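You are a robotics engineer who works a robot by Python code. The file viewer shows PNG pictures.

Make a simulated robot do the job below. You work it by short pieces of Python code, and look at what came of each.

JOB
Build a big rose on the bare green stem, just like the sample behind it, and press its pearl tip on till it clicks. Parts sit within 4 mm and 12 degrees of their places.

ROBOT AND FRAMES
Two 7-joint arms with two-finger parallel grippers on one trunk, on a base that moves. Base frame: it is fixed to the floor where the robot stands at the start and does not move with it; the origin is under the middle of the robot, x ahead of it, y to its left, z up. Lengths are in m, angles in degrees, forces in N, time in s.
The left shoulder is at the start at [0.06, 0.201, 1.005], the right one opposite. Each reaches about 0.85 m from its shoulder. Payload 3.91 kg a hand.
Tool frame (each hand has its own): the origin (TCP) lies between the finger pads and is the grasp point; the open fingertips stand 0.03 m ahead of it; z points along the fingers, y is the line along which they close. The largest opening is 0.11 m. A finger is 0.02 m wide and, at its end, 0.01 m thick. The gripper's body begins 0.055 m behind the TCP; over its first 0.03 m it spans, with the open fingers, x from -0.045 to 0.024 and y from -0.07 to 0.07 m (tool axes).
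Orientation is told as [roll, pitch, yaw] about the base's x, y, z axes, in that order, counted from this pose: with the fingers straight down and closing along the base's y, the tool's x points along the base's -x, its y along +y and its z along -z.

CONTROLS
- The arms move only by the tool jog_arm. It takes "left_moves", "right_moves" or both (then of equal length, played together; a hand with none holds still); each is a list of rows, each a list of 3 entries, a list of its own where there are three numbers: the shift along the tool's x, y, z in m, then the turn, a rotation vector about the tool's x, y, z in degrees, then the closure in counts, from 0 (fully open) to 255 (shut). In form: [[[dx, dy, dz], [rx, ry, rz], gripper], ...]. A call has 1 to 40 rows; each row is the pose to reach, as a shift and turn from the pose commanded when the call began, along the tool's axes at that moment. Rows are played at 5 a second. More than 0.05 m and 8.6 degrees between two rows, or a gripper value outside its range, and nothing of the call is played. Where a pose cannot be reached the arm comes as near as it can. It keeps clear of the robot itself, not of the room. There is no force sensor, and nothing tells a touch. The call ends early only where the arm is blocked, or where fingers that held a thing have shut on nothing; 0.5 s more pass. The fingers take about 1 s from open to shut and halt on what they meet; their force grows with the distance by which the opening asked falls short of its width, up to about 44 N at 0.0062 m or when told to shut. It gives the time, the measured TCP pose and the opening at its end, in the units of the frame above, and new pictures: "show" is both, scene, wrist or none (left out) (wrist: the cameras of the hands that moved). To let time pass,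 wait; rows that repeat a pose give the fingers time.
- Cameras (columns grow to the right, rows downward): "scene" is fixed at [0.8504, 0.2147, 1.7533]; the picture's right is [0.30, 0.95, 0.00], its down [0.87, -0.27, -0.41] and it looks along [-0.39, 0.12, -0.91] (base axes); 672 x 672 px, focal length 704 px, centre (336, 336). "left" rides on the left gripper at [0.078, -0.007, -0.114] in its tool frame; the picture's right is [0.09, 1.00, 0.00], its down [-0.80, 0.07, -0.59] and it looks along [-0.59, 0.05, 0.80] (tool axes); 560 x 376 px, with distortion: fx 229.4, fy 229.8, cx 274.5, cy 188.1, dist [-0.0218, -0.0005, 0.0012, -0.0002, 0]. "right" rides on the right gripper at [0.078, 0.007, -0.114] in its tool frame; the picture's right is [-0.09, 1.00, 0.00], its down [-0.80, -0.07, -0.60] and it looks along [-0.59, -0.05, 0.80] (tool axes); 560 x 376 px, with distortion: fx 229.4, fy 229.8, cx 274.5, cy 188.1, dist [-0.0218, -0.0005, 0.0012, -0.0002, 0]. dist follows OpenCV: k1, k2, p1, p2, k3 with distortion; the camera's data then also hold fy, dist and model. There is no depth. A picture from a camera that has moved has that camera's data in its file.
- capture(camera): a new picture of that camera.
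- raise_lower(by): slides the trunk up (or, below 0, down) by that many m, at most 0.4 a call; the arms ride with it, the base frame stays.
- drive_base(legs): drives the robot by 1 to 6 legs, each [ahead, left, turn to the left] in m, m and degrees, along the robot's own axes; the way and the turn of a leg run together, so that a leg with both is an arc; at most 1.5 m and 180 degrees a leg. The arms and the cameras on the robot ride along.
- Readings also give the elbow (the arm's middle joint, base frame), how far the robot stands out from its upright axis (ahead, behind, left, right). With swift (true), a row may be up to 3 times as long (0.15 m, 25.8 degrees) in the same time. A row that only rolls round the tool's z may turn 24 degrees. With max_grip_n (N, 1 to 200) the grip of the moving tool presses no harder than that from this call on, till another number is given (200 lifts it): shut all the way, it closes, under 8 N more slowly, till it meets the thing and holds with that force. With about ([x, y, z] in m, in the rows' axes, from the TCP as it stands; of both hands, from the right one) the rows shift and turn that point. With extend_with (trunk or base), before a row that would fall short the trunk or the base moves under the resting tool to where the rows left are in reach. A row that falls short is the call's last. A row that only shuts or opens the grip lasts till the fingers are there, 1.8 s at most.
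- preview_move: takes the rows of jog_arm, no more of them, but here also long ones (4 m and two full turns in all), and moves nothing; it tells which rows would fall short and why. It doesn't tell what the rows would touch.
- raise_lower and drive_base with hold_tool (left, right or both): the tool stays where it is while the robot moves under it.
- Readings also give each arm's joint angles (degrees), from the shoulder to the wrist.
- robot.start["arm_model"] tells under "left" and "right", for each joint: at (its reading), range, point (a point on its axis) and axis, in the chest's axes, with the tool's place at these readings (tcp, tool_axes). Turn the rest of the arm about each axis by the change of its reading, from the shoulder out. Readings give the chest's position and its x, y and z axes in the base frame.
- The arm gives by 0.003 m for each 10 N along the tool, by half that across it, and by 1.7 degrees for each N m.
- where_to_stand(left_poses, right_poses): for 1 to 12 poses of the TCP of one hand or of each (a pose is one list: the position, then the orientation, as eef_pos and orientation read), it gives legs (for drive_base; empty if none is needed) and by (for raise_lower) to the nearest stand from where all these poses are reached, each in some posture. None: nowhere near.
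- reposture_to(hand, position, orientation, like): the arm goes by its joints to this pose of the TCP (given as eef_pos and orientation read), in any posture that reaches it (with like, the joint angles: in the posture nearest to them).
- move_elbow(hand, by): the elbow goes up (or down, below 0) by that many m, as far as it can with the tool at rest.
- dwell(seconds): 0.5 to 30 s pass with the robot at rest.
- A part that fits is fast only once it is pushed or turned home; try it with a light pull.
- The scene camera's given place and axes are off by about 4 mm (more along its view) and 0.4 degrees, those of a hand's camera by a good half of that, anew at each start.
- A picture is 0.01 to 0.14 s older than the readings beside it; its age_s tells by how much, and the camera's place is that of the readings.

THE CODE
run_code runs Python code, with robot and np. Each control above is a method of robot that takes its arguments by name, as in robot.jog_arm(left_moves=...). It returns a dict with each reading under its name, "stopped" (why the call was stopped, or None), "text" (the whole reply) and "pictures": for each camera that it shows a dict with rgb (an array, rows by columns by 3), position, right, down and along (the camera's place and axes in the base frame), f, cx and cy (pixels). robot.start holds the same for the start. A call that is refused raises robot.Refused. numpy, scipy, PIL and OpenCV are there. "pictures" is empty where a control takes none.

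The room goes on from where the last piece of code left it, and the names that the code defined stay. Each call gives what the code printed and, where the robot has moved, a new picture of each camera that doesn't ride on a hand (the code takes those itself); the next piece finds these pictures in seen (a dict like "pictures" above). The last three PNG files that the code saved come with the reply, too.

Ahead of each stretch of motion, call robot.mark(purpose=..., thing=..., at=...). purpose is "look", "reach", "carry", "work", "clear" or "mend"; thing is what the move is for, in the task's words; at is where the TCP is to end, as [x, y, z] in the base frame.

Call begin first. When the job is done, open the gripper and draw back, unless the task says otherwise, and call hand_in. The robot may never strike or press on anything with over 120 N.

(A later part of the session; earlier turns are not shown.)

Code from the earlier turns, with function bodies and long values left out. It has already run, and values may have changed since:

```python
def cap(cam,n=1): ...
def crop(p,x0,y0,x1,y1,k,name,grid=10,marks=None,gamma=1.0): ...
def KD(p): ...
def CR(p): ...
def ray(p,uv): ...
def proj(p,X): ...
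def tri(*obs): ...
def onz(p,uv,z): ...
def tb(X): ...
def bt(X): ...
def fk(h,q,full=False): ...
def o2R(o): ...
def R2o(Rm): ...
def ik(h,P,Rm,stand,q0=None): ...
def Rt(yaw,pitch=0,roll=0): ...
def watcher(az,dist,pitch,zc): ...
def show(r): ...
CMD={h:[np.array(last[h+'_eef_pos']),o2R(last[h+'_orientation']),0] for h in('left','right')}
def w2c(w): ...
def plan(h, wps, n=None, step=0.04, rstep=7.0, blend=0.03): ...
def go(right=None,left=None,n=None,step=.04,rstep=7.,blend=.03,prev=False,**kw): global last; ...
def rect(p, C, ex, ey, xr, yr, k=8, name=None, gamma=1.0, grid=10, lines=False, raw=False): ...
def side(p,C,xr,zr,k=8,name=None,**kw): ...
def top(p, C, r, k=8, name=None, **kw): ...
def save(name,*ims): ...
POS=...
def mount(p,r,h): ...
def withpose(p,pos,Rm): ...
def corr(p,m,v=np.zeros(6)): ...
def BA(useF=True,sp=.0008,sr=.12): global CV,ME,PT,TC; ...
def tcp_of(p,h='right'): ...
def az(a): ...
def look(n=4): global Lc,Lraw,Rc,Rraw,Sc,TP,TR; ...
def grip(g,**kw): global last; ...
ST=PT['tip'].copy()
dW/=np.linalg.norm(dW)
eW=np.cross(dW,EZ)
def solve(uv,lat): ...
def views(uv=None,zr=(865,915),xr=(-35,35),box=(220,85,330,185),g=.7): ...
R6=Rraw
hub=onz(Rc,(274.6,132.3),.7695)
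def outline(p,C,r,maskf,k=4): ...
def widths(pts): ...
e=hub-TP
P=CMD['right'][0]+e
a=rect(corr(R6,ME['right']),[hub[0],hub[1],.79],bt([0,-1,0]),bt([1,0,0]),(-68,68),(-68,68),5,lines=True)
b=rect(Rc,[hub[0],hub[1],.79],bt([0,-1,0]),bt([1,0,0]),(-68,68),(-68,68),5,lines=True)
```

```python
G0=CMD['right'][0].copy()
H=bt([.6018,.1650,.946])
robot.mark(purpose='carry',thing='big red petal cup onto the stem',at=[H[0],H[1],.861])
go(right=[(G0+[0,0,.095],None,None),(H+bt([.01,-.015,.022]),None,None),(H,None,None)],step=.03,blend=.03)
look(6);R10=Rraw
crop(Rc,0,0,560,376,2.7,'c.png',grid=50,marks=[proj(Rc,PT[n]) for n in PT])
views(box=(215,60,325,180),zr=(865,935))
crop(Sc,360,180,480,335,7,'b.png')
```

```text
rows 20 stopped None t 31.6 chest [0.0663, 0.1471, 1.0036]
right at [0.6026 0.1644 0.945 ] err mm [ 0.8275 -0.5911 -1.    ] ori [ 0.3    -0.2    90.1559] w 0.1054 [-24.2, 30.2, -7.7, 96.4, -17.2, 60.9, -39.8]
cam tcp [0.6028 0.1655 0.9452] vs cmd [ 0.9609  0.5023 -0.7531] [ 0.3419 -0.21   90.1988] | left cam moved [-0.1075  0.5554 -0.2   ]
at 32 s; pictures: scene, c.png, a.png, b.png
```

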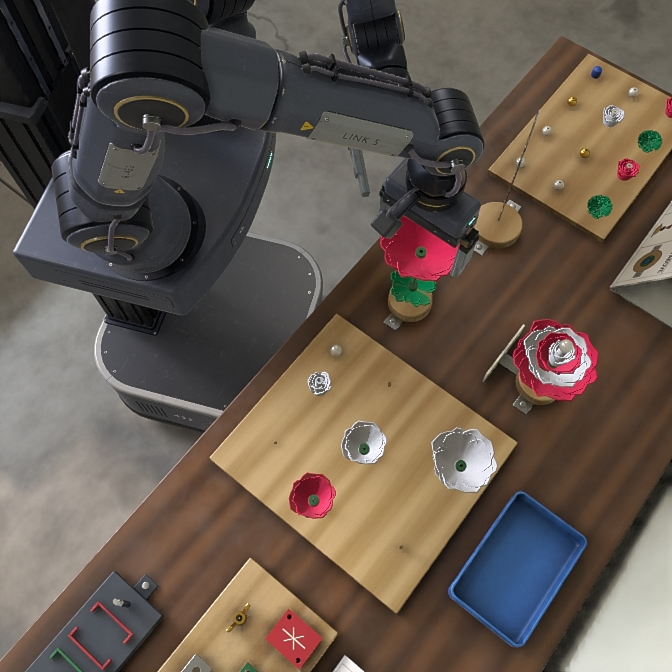

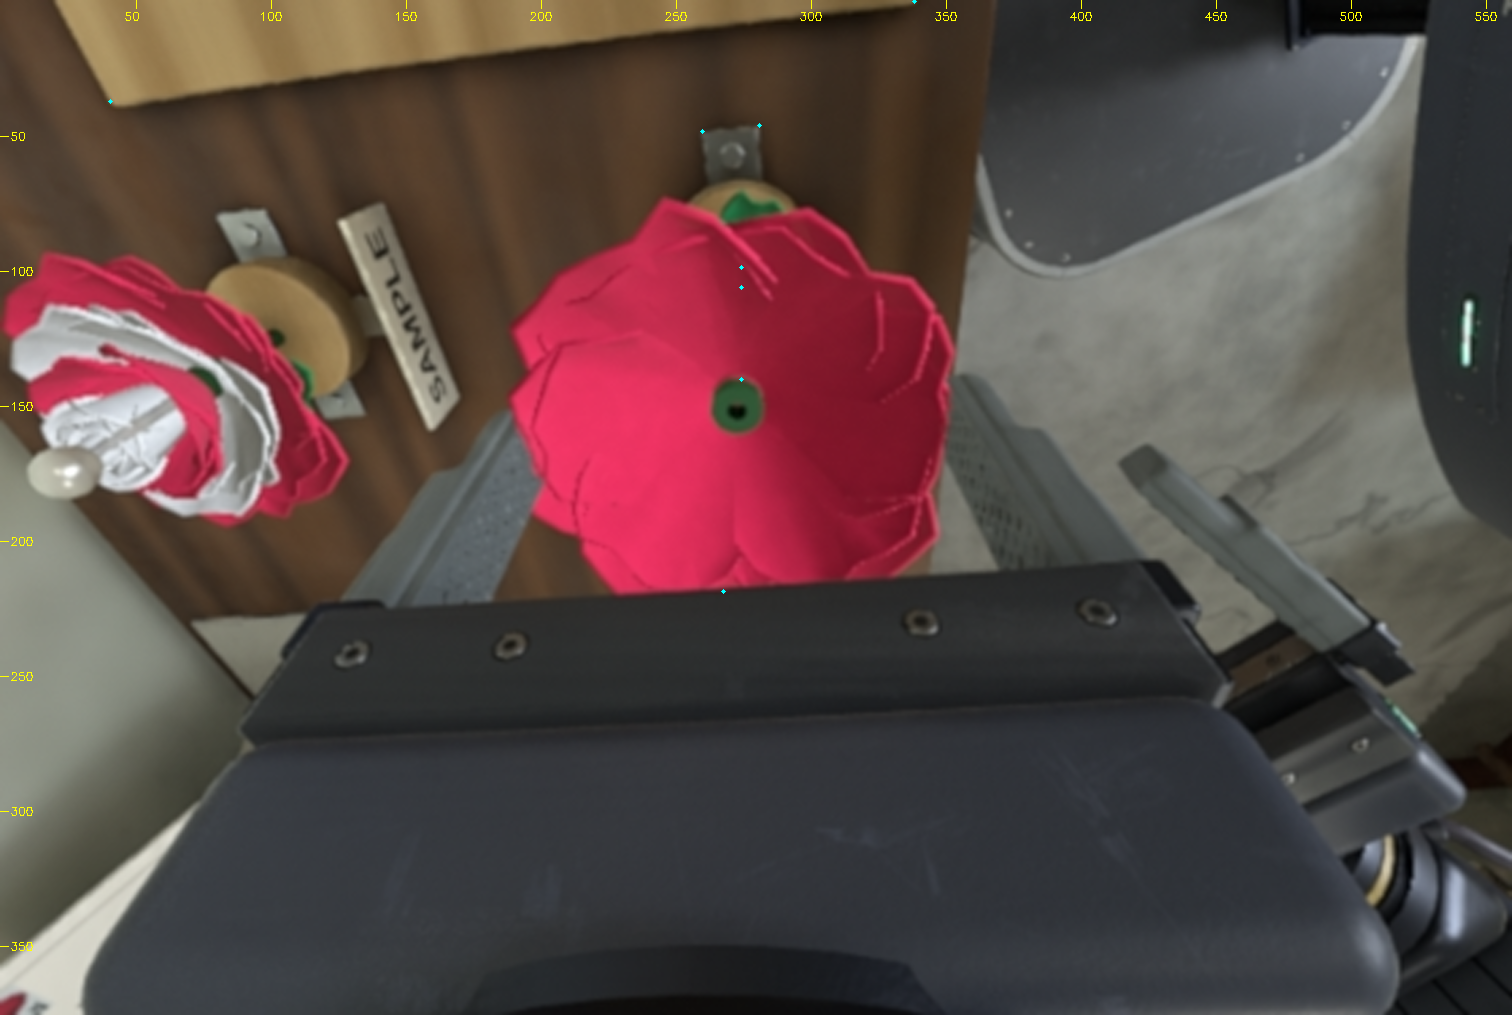

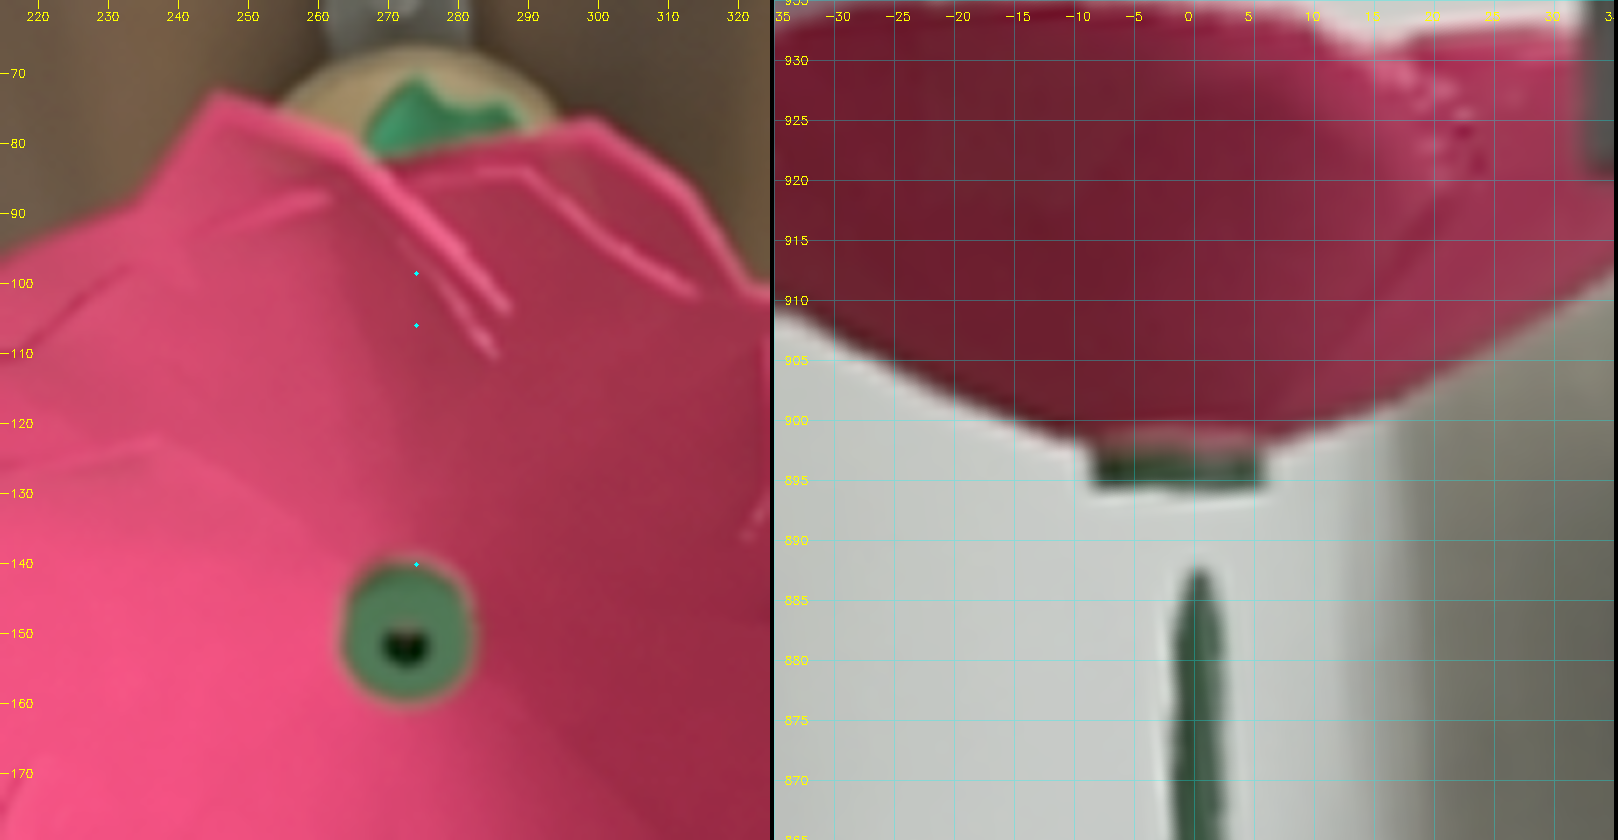

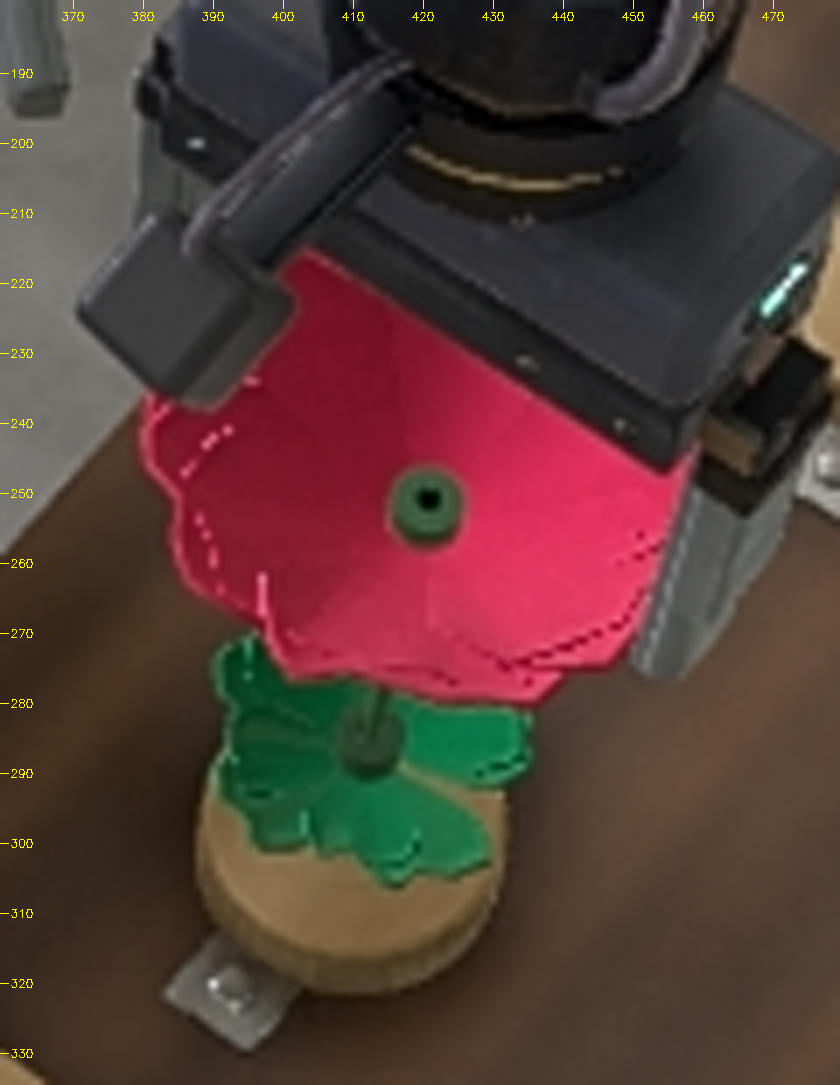

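```python
def est(uvR,lat,z,uvS=None):
    X=solve(uvR,lat);print('own+side',1000*tb(X-ST),X[2])
    X2=onz(Rc,uvR,z);print('own+z',1000*tb(X2-ST),'lat',1000*(X2-ST)@eW)
    if uvS is not None:
        X3=onz(Sc,uvS,z);print('scene+z',1000*tb(X3-ST),'lat',1000*(X3-ST)@eW)
    return X
est((272.6,152),-1.75,.9037,(420.8,250.8))
print(tb(eW),tb(dW))
save('a.png',crop(Rc,245,35,305,85,12,None,marks=[proj(Rc,PT[n]) for n in PT],gamma=.7),crop(Sc,405,236,435,266,20,None,grid=5,marks=[proj(Sc,[ST[0],ST[1],.9037])]))
```

```text
own+side [ 0.9271  1.5041 17.5754] 0.9048038128243254
own+z [ 0.9861  2.0836 16.4716] lat -2.2343596093599896
scene+z [ 1.0233  1.7446 16.4716] lat -1.9967759577551574
[-0.6369 -0.7709  0.    ] [ 0.7709 -0.6369  0.    ]
at 32 s; pictures: a.png
```

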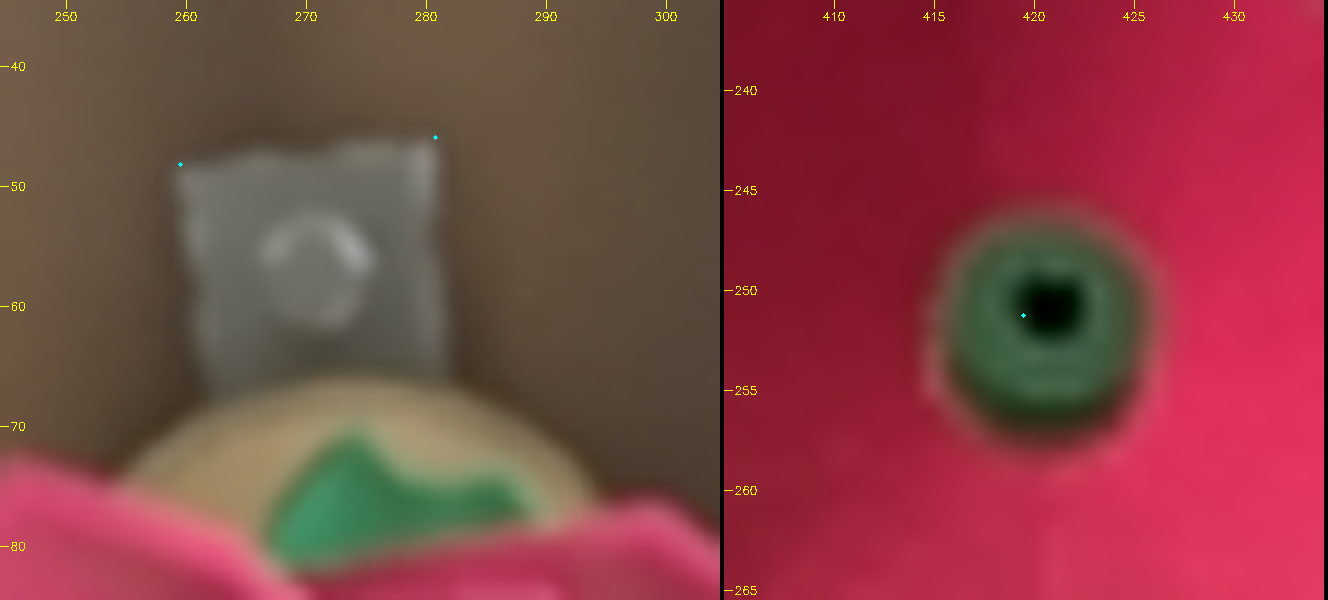

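```python
go(right=[(CMD['right'][0]+bt([-.001,-.0016,-.0045]),None,None)],n=2)
look(6)
def dark(p,uv,r=3):
    g=p['rgb'][...,1].astype(float);x,y=uv
    for i in range(4):
        Y,X=np.mgrid[int(y)-r-1:int(y)+r+3,int(x)-r-1:int(x)+r+3];d=np.hypot(X-x,Y-y);v=g[Y,X]
        bg=np.median(v[(d>r-.7)&(d<r+.7)]);w=np.clip(bg*.85-v,0,None)*(d<r);x,y=(w*X).sum()/w.sum(),(w*Y).sum()/w.sum()
    return np.array([x,y])
uvS=dark(Sc,(419.5,253));print(uvS,1000*tb(onz(Sc,uvS,.899)-ST),1000*tb(onz(Rc,(272.6,152),.899)-ST))
views(box=(235,35,315,170),zr=(875,905),xr=(-20,20))
```

```text
rows 2 stopped None t 32.4 chest [0.0663, 0.1471, 1.0036]
right at [0.6013 0.1626 0.9395] err mm [ 0.5131 -0.758  -2.    ] ori [ 0.3    -0.2    90.1559] w 0.1054 [-24.0, 30.2, -7.8, 97.3, -17.4, 59.9, -39.8]
cam tcp [0.6018 0.1629 0.9398] vs cmd [ 1.0402 -0.5429 -1.7256] [ 0.3326 -0.083  90.0639] | left cam moved [-0.0246  0.4994 -0.2   ]
[418.8992 253.6287] [ 0.3743 -0.9467 11.7716] [ 0.0344 -1.0594 11.7716]
at 32 s; pictures: scene, a.png
```

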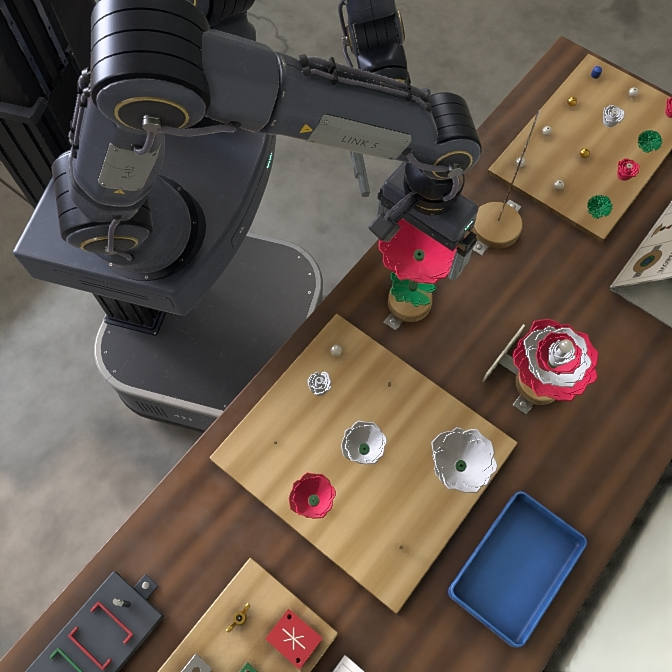

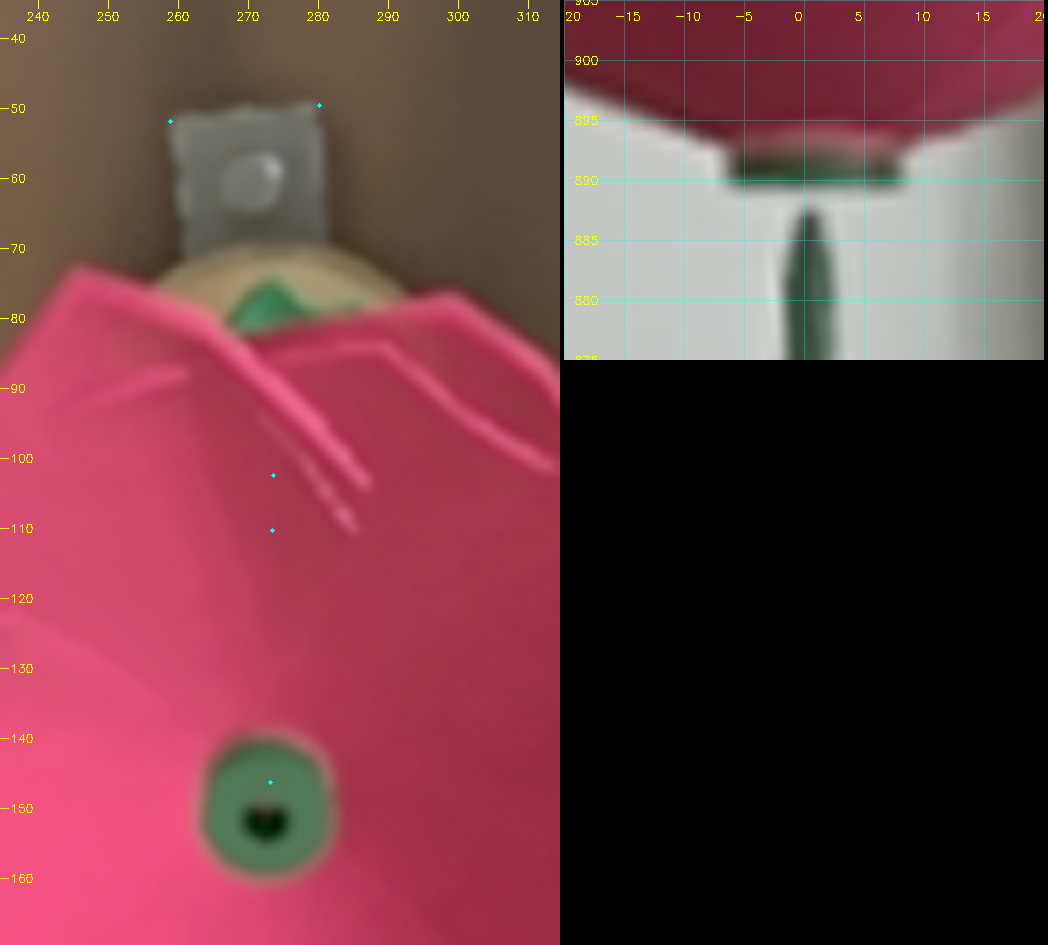

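```python
go(right=[(CMD['right'][0]+bt([-.0001,.0003,-.02]),None,None)],n=4)
look(4)
views(box=(235,55,315,190),zr=(855,905),xr=(-20,20))
```

```text
rows 4 stopped None t 33.5 chest [0.0663, 0.1472, 1.0036]
right at [0.6017 0.1638 0.9199] err mm [ 1.0363  0.1043 -1.6   ] ori [ 0.4    -0.2    90.1559] w 0.1054 [-23.3, 32.0, -8.0, 98.7, -17.7, 56.6, -39.4]
cam tcp [0.601  0.1638 0.9208] vs cmd [ 0.2972  0.1413 -0.7487] [ 0.4096 -0.1455 90.0245] | left cam moved [-0.0246  0.4994 -0.3   ]
at 34 s; pictures: scene, a.png
```

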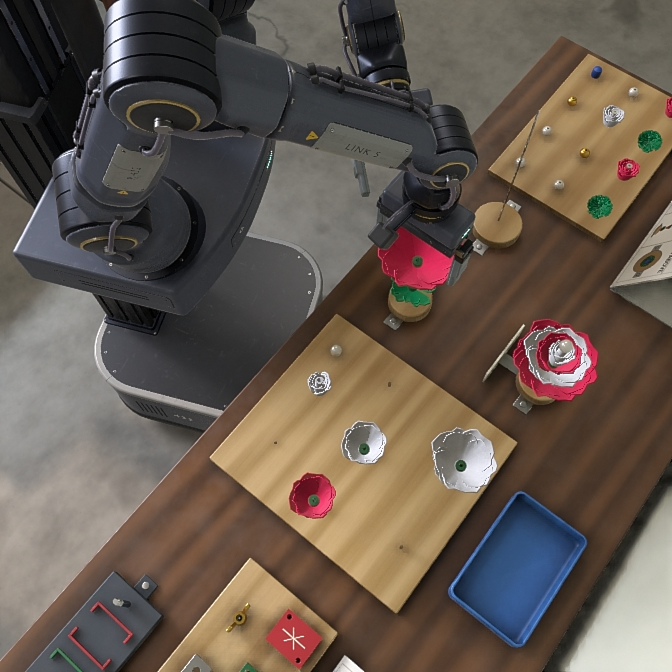

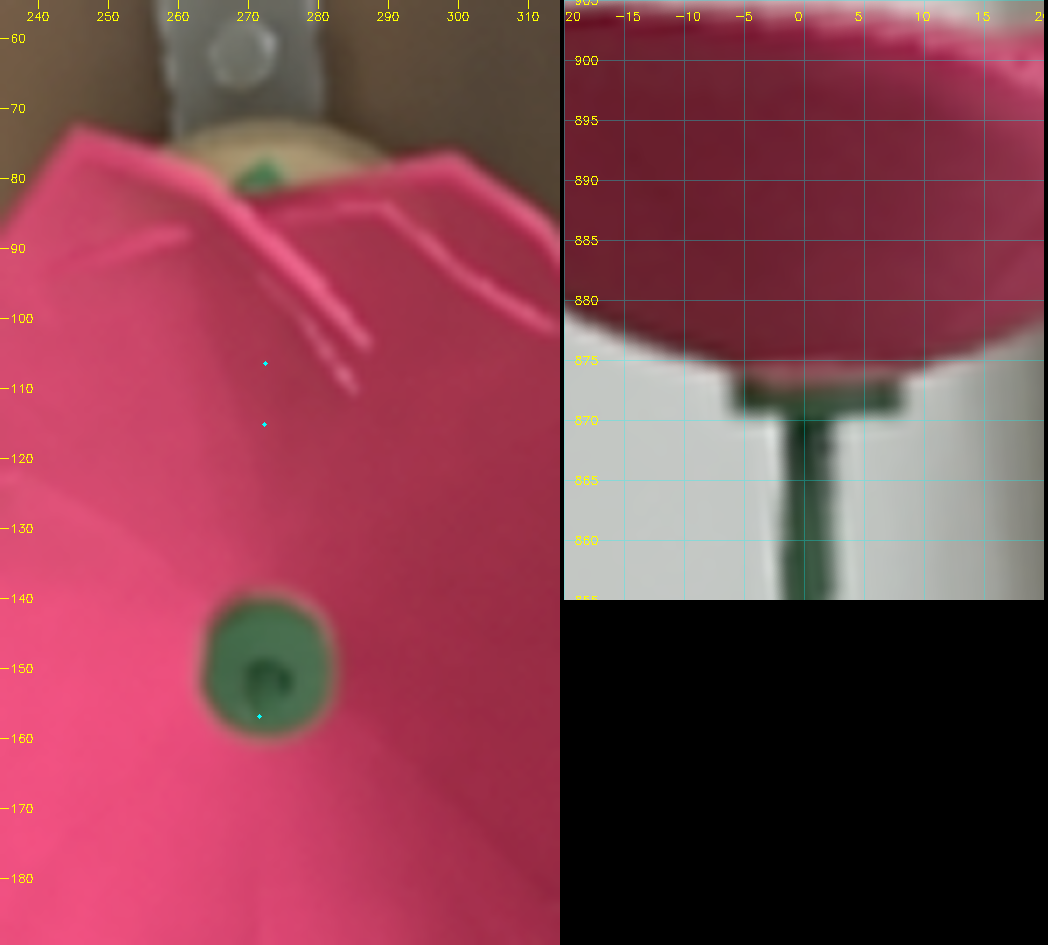

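```python
P=CMD['right'][0]
go(right=[(P+bt([.0004,.0004,-.01]),None,None),(P+bt([.0009,.0007,-.062]),None,None)],step=.016,blend=.005)
look(4)
views(box=(215,65,335,220),zr=(785,895),xr=(-35,35))
save('b.png',top(CV['S'],POS['white']+[0,0,.034],55,7,gamma=1.3,lines=True))
```

```text
rows 5 stopped None t 35.0 chest [0.0663, 0.1471, 1.0036]
right at [0.6018 0.1645 0.8581] err mm [ 0.2236  0.0694 -1.4   ] ori [ 0.3    -0.2    90.1559] w 0.1054 [-20.9, 38.6, -8.7, 101.6, -19.1, 46.7, -38.7]
cam tcp [0.6022 0.1645 0.8577] vs cmd [ 0.6222  0.134  -1.762 ] [ 0.2941 -0.1996 90.1105] | left cam moved [-0.1635  0.4725 -0.2   ]
at 35 s; pictures: scene, a.png, b.png
```

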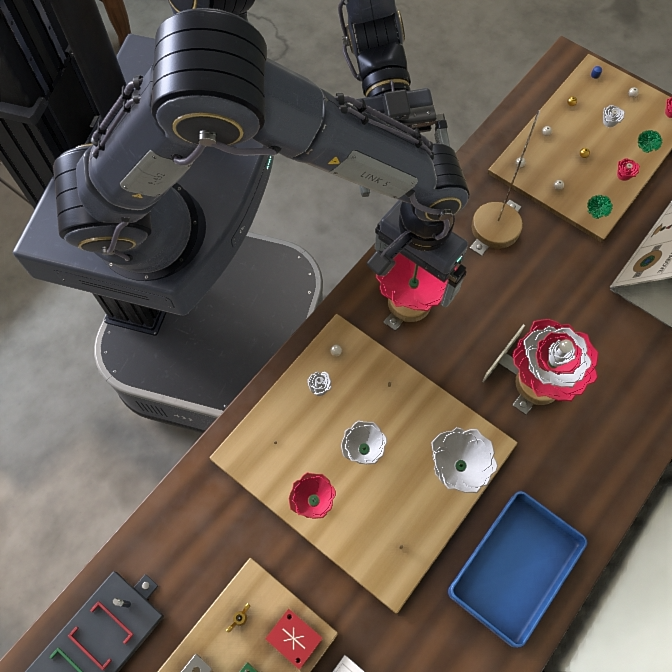

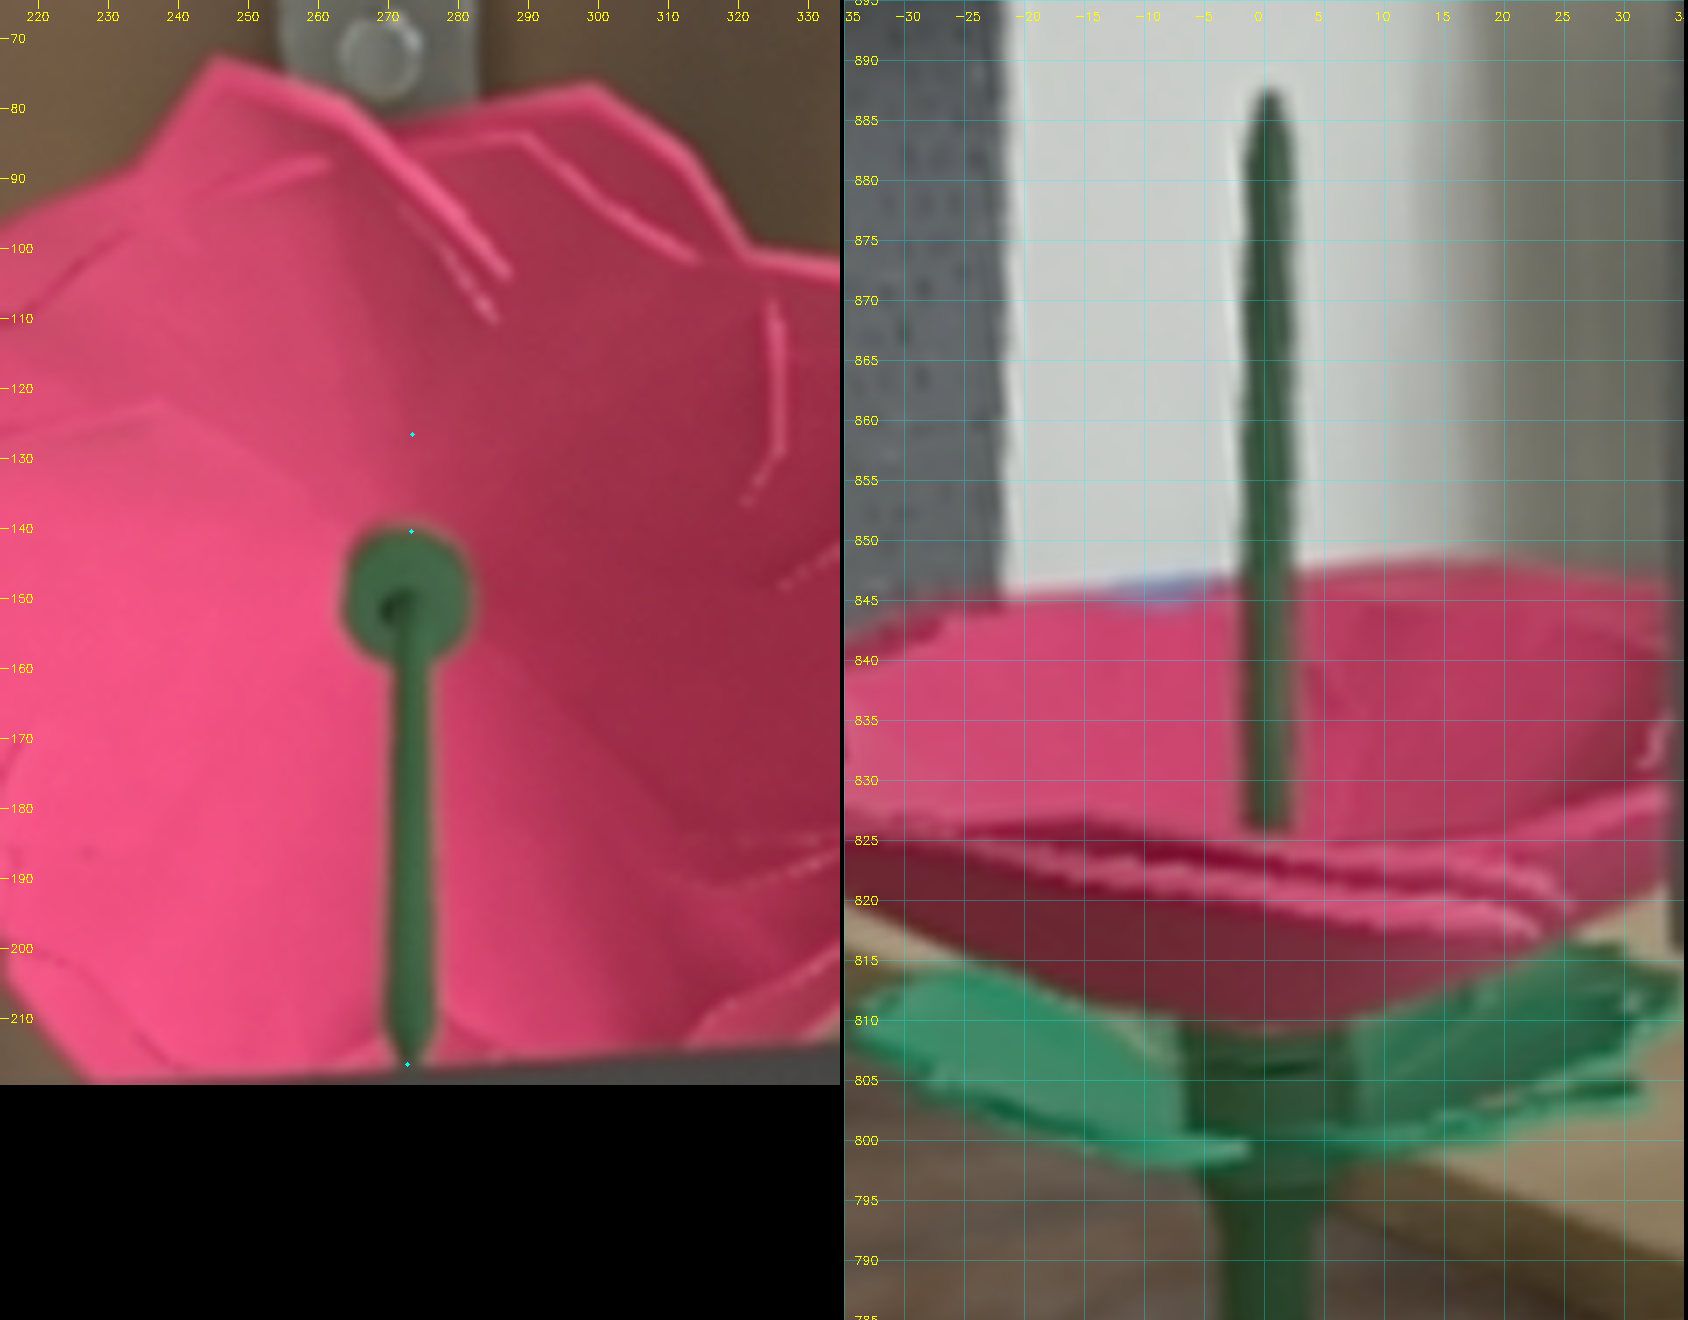

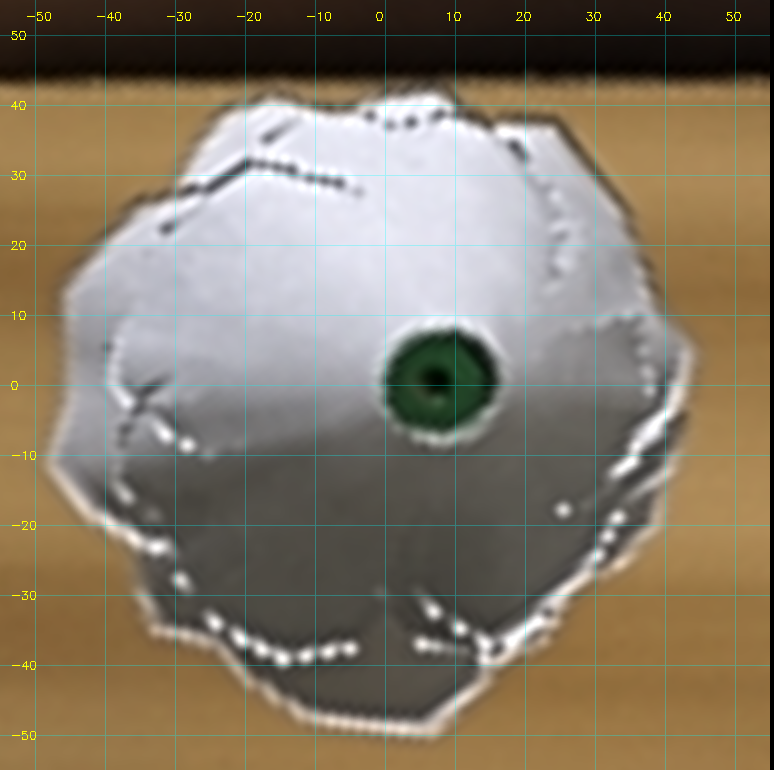

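```python
P0=CMD['right'][0].copy();print(tb(P0))
robot.mark(purpose='clear',thing='big red petal cup',at=[P0[0],P0[1],.94])
grip(0)
G=POS['white']+bt([-.0012,-.001,0]);G[2]=.835
robot.mark(purpose='reach',thing='middle white petal cup',at=[G[0],G[1],.817])
go(right=[([P0[0],P0[1],.945],None,0),(G+bt([-.015,.015,.075]),None,20),(G,None,20)],step=.035,blend=.03)
look(6);R11=Rraw
crop(Rc,170,70,380,225,6,'a.png',grid=10,marks=[proj(Rc,POS['white']+[0,0,.0097])])
save('b.png',side(Lc,ST,(-70,70),(780,900),6,lines=True,gamma=.7),side(Lc,POS['white'],(-60,60),(745,865),6,lines=True,gamma=.7))
```

```text
[0.6016 0.1644 0.8595]
grip 0.1095 None [0.602  0.1642 0.8585] 35.7
rows 15 stopped None t 39.6 chest [0.0674, 0.1482, 1.0042]
right at [ 0.8122 -0.0034  0.8329] err mm [ 0.4397  1.4617 -2.1   ] ori [ 0.1    -0.2    90.0559] w 0.1009 [8.7, 49.8, -9.8, 66.2, -13.5, 59.8, -74.9]
cam tcp [ 0.813  -0.0034  0.8329] vs cmd [ 1.1792  1.4009 -2.135 ] [ 0.1623 -0.2083 90.0728] | left cam moved [ 0.1388  0.0269 -0.2   ]
at 40 s; pictures: scene, a.png, b.png
```

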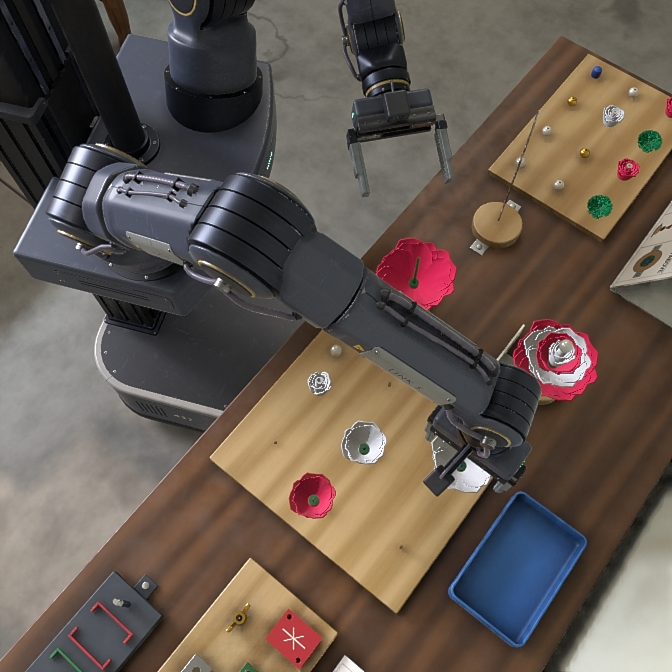

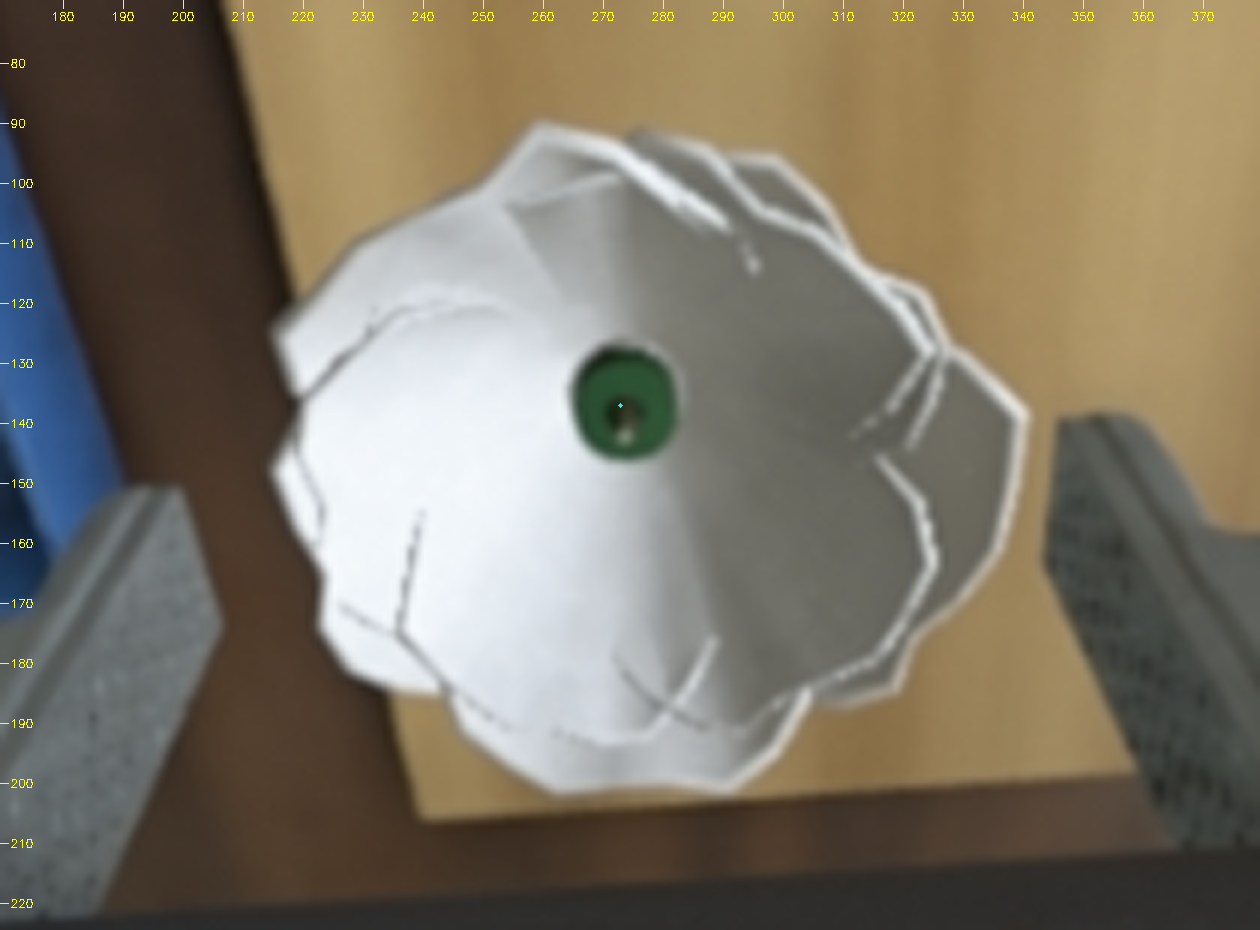

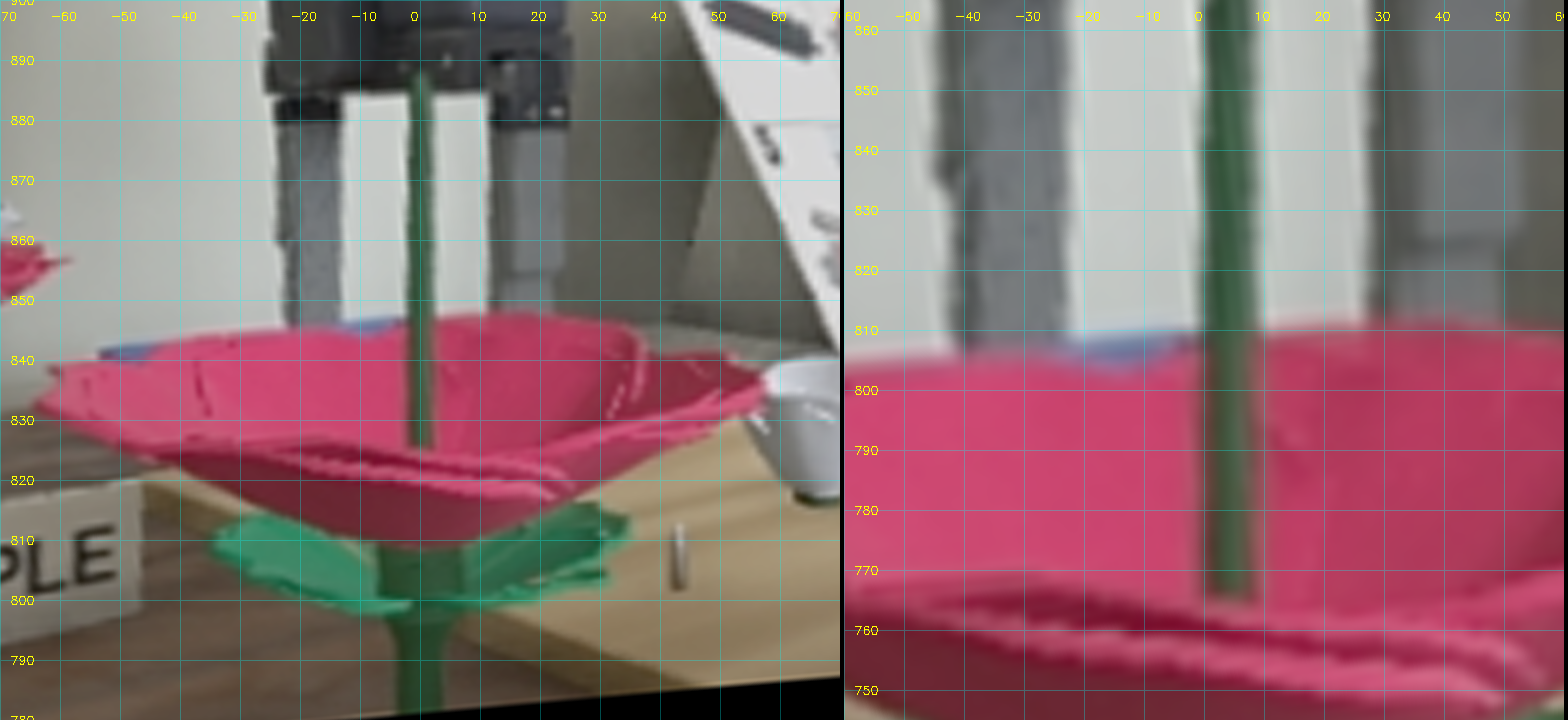

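```python
def toaxis(uv,z):
    h=onz(Rc,uv,z);a=TP+TR[:,2]*(z-TP[2])/TR[2,2];e=h-a;print('hub',tb(h),'e',1000*tb(e));return e
e=toaxis((273.7,138.5),.7697)
go(right=[(CMD['right'][0]+e-[0,0,.016],None,None)],n=3)
grip(255,max_grip_n=10)
look(6);R12=Rraw
crop(Rc,170,70,380,225,6,'a.png',grid=10,marks=[proj(Rc,POS['white']+[0,0,.0097])])
```

```text
hub [ 0.8124 -0.0025  0.7697] e [-0.4117  0.7199  0.    ]
rows 3 stopped None t 40.5 chest [0.0674, 0.1482, 1.0042]
right at [ 0.8129 -0.0038  0.8163] err mm [ 1.5143  0.2939 -2.7   ] ori [ 0.1    -0.2    90.0559] w 0.1009 [9.2, 51.2, -9.8, 66.7, -13.6, 57.9, -74.8]
grip 0.0788 None [ 0.8115 -0.0047  0.8158] 42.6
cam tcp [ 0.8117 -0.0034  0.8173] vs cmd [ 0.3305  0.7614 -1.7283] [ 0.2465 -0.2203 90.0205] | left cam moved [ 0.1948  0.1097 -0.2   ]
at 43 s; pictures: scene, a.png
```

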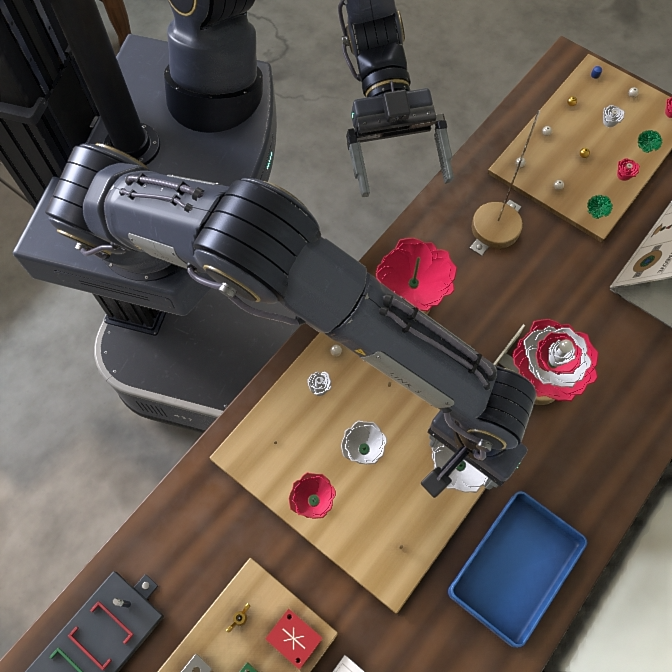

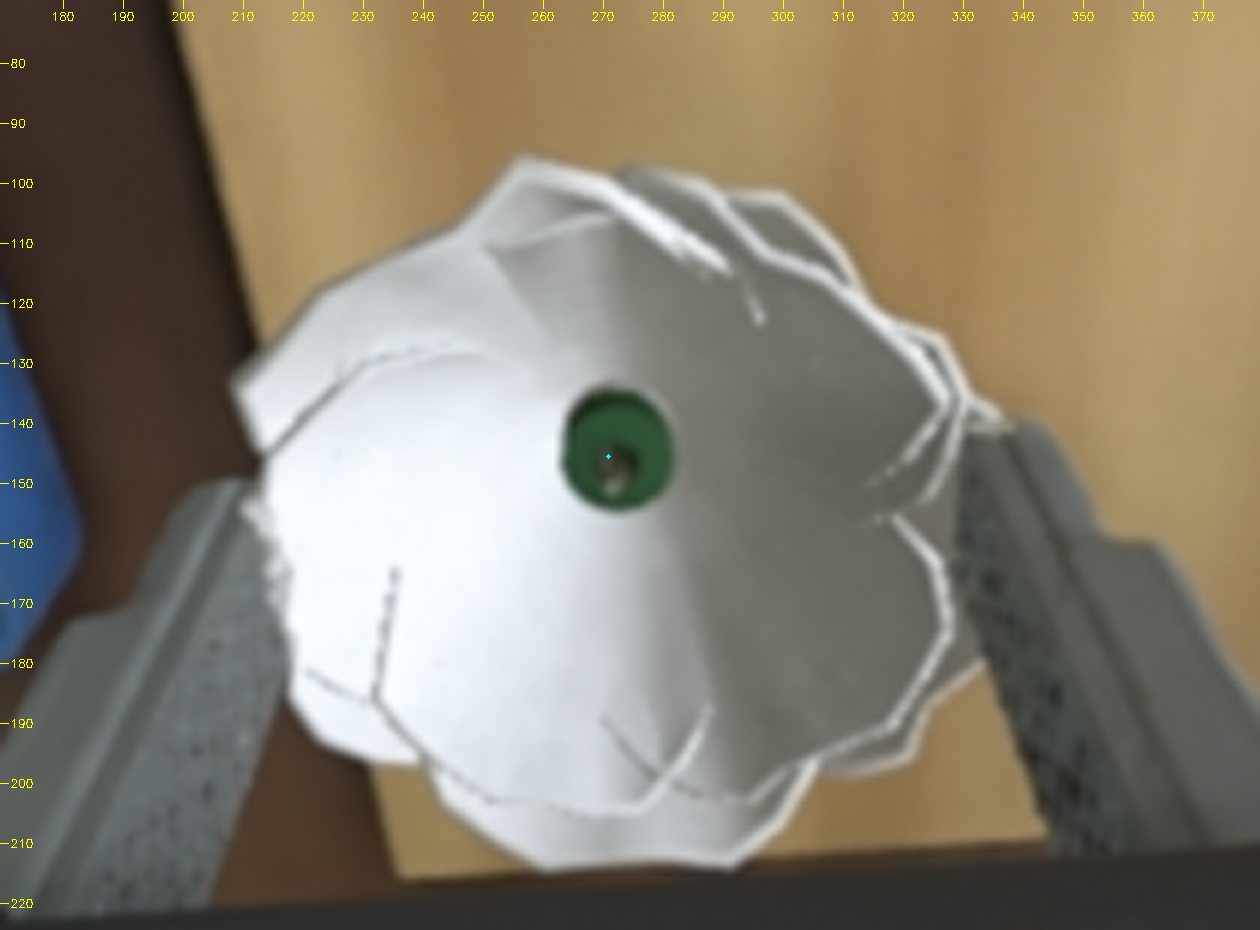

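```python
def intool(uv,z): return onz(TC,uv,z)
ref=intool((272.6,152),.0416);cur=intool((272.5,146.7),.0466);print(ref,cur)
G0=CMD['right'][0].copy()
H=bt([.6011,.1640,0])-Rt(90)@((cur-ref)*[1,1,0]);H[2]=.9495;print(tb(H))
robot.mark(purpose='carry',thing='middle white petal cup onto the stem',at=[H[0],H[1],.874])
go(right=[(G0+[0,0,.12],None,None),(H+bt([.008,-.008,.025]),None,None),(H,None,None)],step=.03,blend=.03)
look(6);R13=Rraw
views(box=(225,35,320,170),zr=(875,915),xr=(-25,25))
crop(Sc,395,225,445,275,14,'b.png',grid=5)
```

```text
[-0.0019 -0.0003  0.0416] [ 0.0001 -0.0003  0.0466]
[0.6011 0.1659 0.9495]
rows 17 stopped None t 46.5 chest [0.0668, 0.1477, 1.005]
right at [0.6021 0.1655 0.9474] err mm [ 0.9147 -0.414  -2.1   ] ori [ 0.2    -0.2    90.0559] w 0.0788 [-24.3, 29.9, -7.3, 96.4, -17.5, 61.2, -39.3]
cam tcp [0.6009 0.1669 0.9483] vs cmd [-0.2385  0.9817 -1.159 ] [ 0.2195 -0.1225 90.1439] | left cam moved [-0.0246  0.4994 -0.2   ]
at 46 s; pictures: scene, a.png, b.png
```

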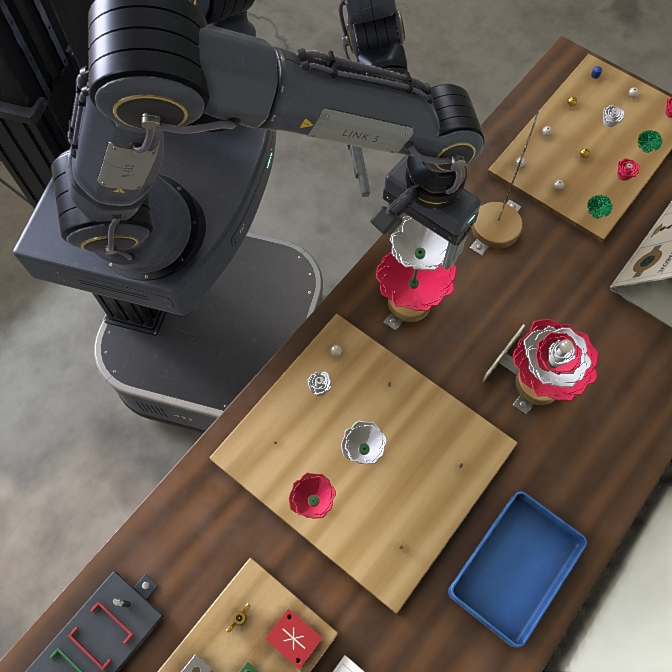

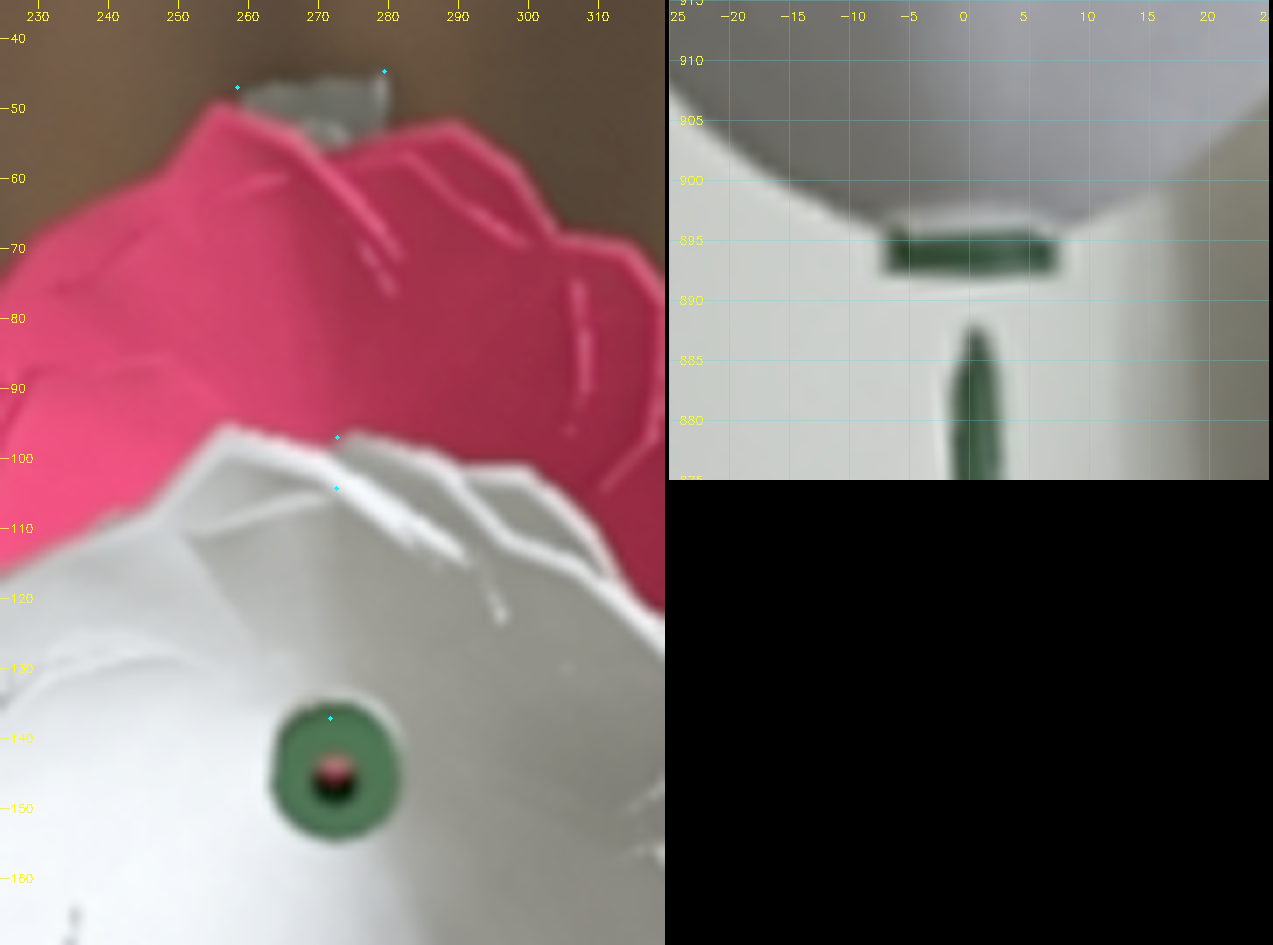

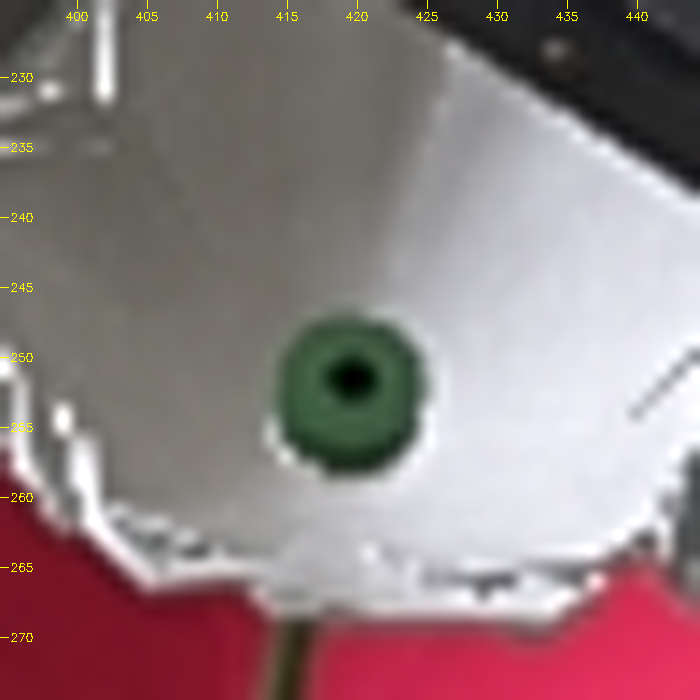

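```python
uvS=dark(Sc,(419.6,251.5));print(uvS)
est((272.5,146.3),-.35,.9016,uvS)
```

```text
[419.6913 251.6042]
own+side [-0.8676  1.1708 14.5671] 0.9017955490804216
own+z [-0.8571  1.2671 14.3716] lat -0.43097607626360096
scene+z [ 0.026   0.916  14.3716] lat -0.7227374196247729
at 46 s; pictures: none, as the robot has not moved
```

```python
P=CMD['right'][0]+bt([.0002,-.0005,0])
go(right=[(P-[0,0,.003],None,None),(P-[0,0,.024],None,None)],n=5,blend=0)
look(4)
views(box=(225,85,320,190),zr=(855,905),xr=(-25,25))
```

```text
rows 5 stopped None t 47.9 chest [0.0667, 0.1478, 1.005]
right at [0.5999 0.1653 0.9252] err mm [-1.3948 -0.1783 -0.3   ] ori [ 0.2    -0.2    90.0559] w 0.0788 [-23.4, 31.9, -7.5, 98.2, -17.9, 57.2, -39.1]
cam tcp [0.6023 0.168  0.9249] vs cmd [ 0.9958  2.5148 -0.5679] [ 0.1316 -0.1085 90.0187] | left cam moved [-0.1075  0.5554 -0.2   ]
at 48 s; pictures: scene, a.png
```

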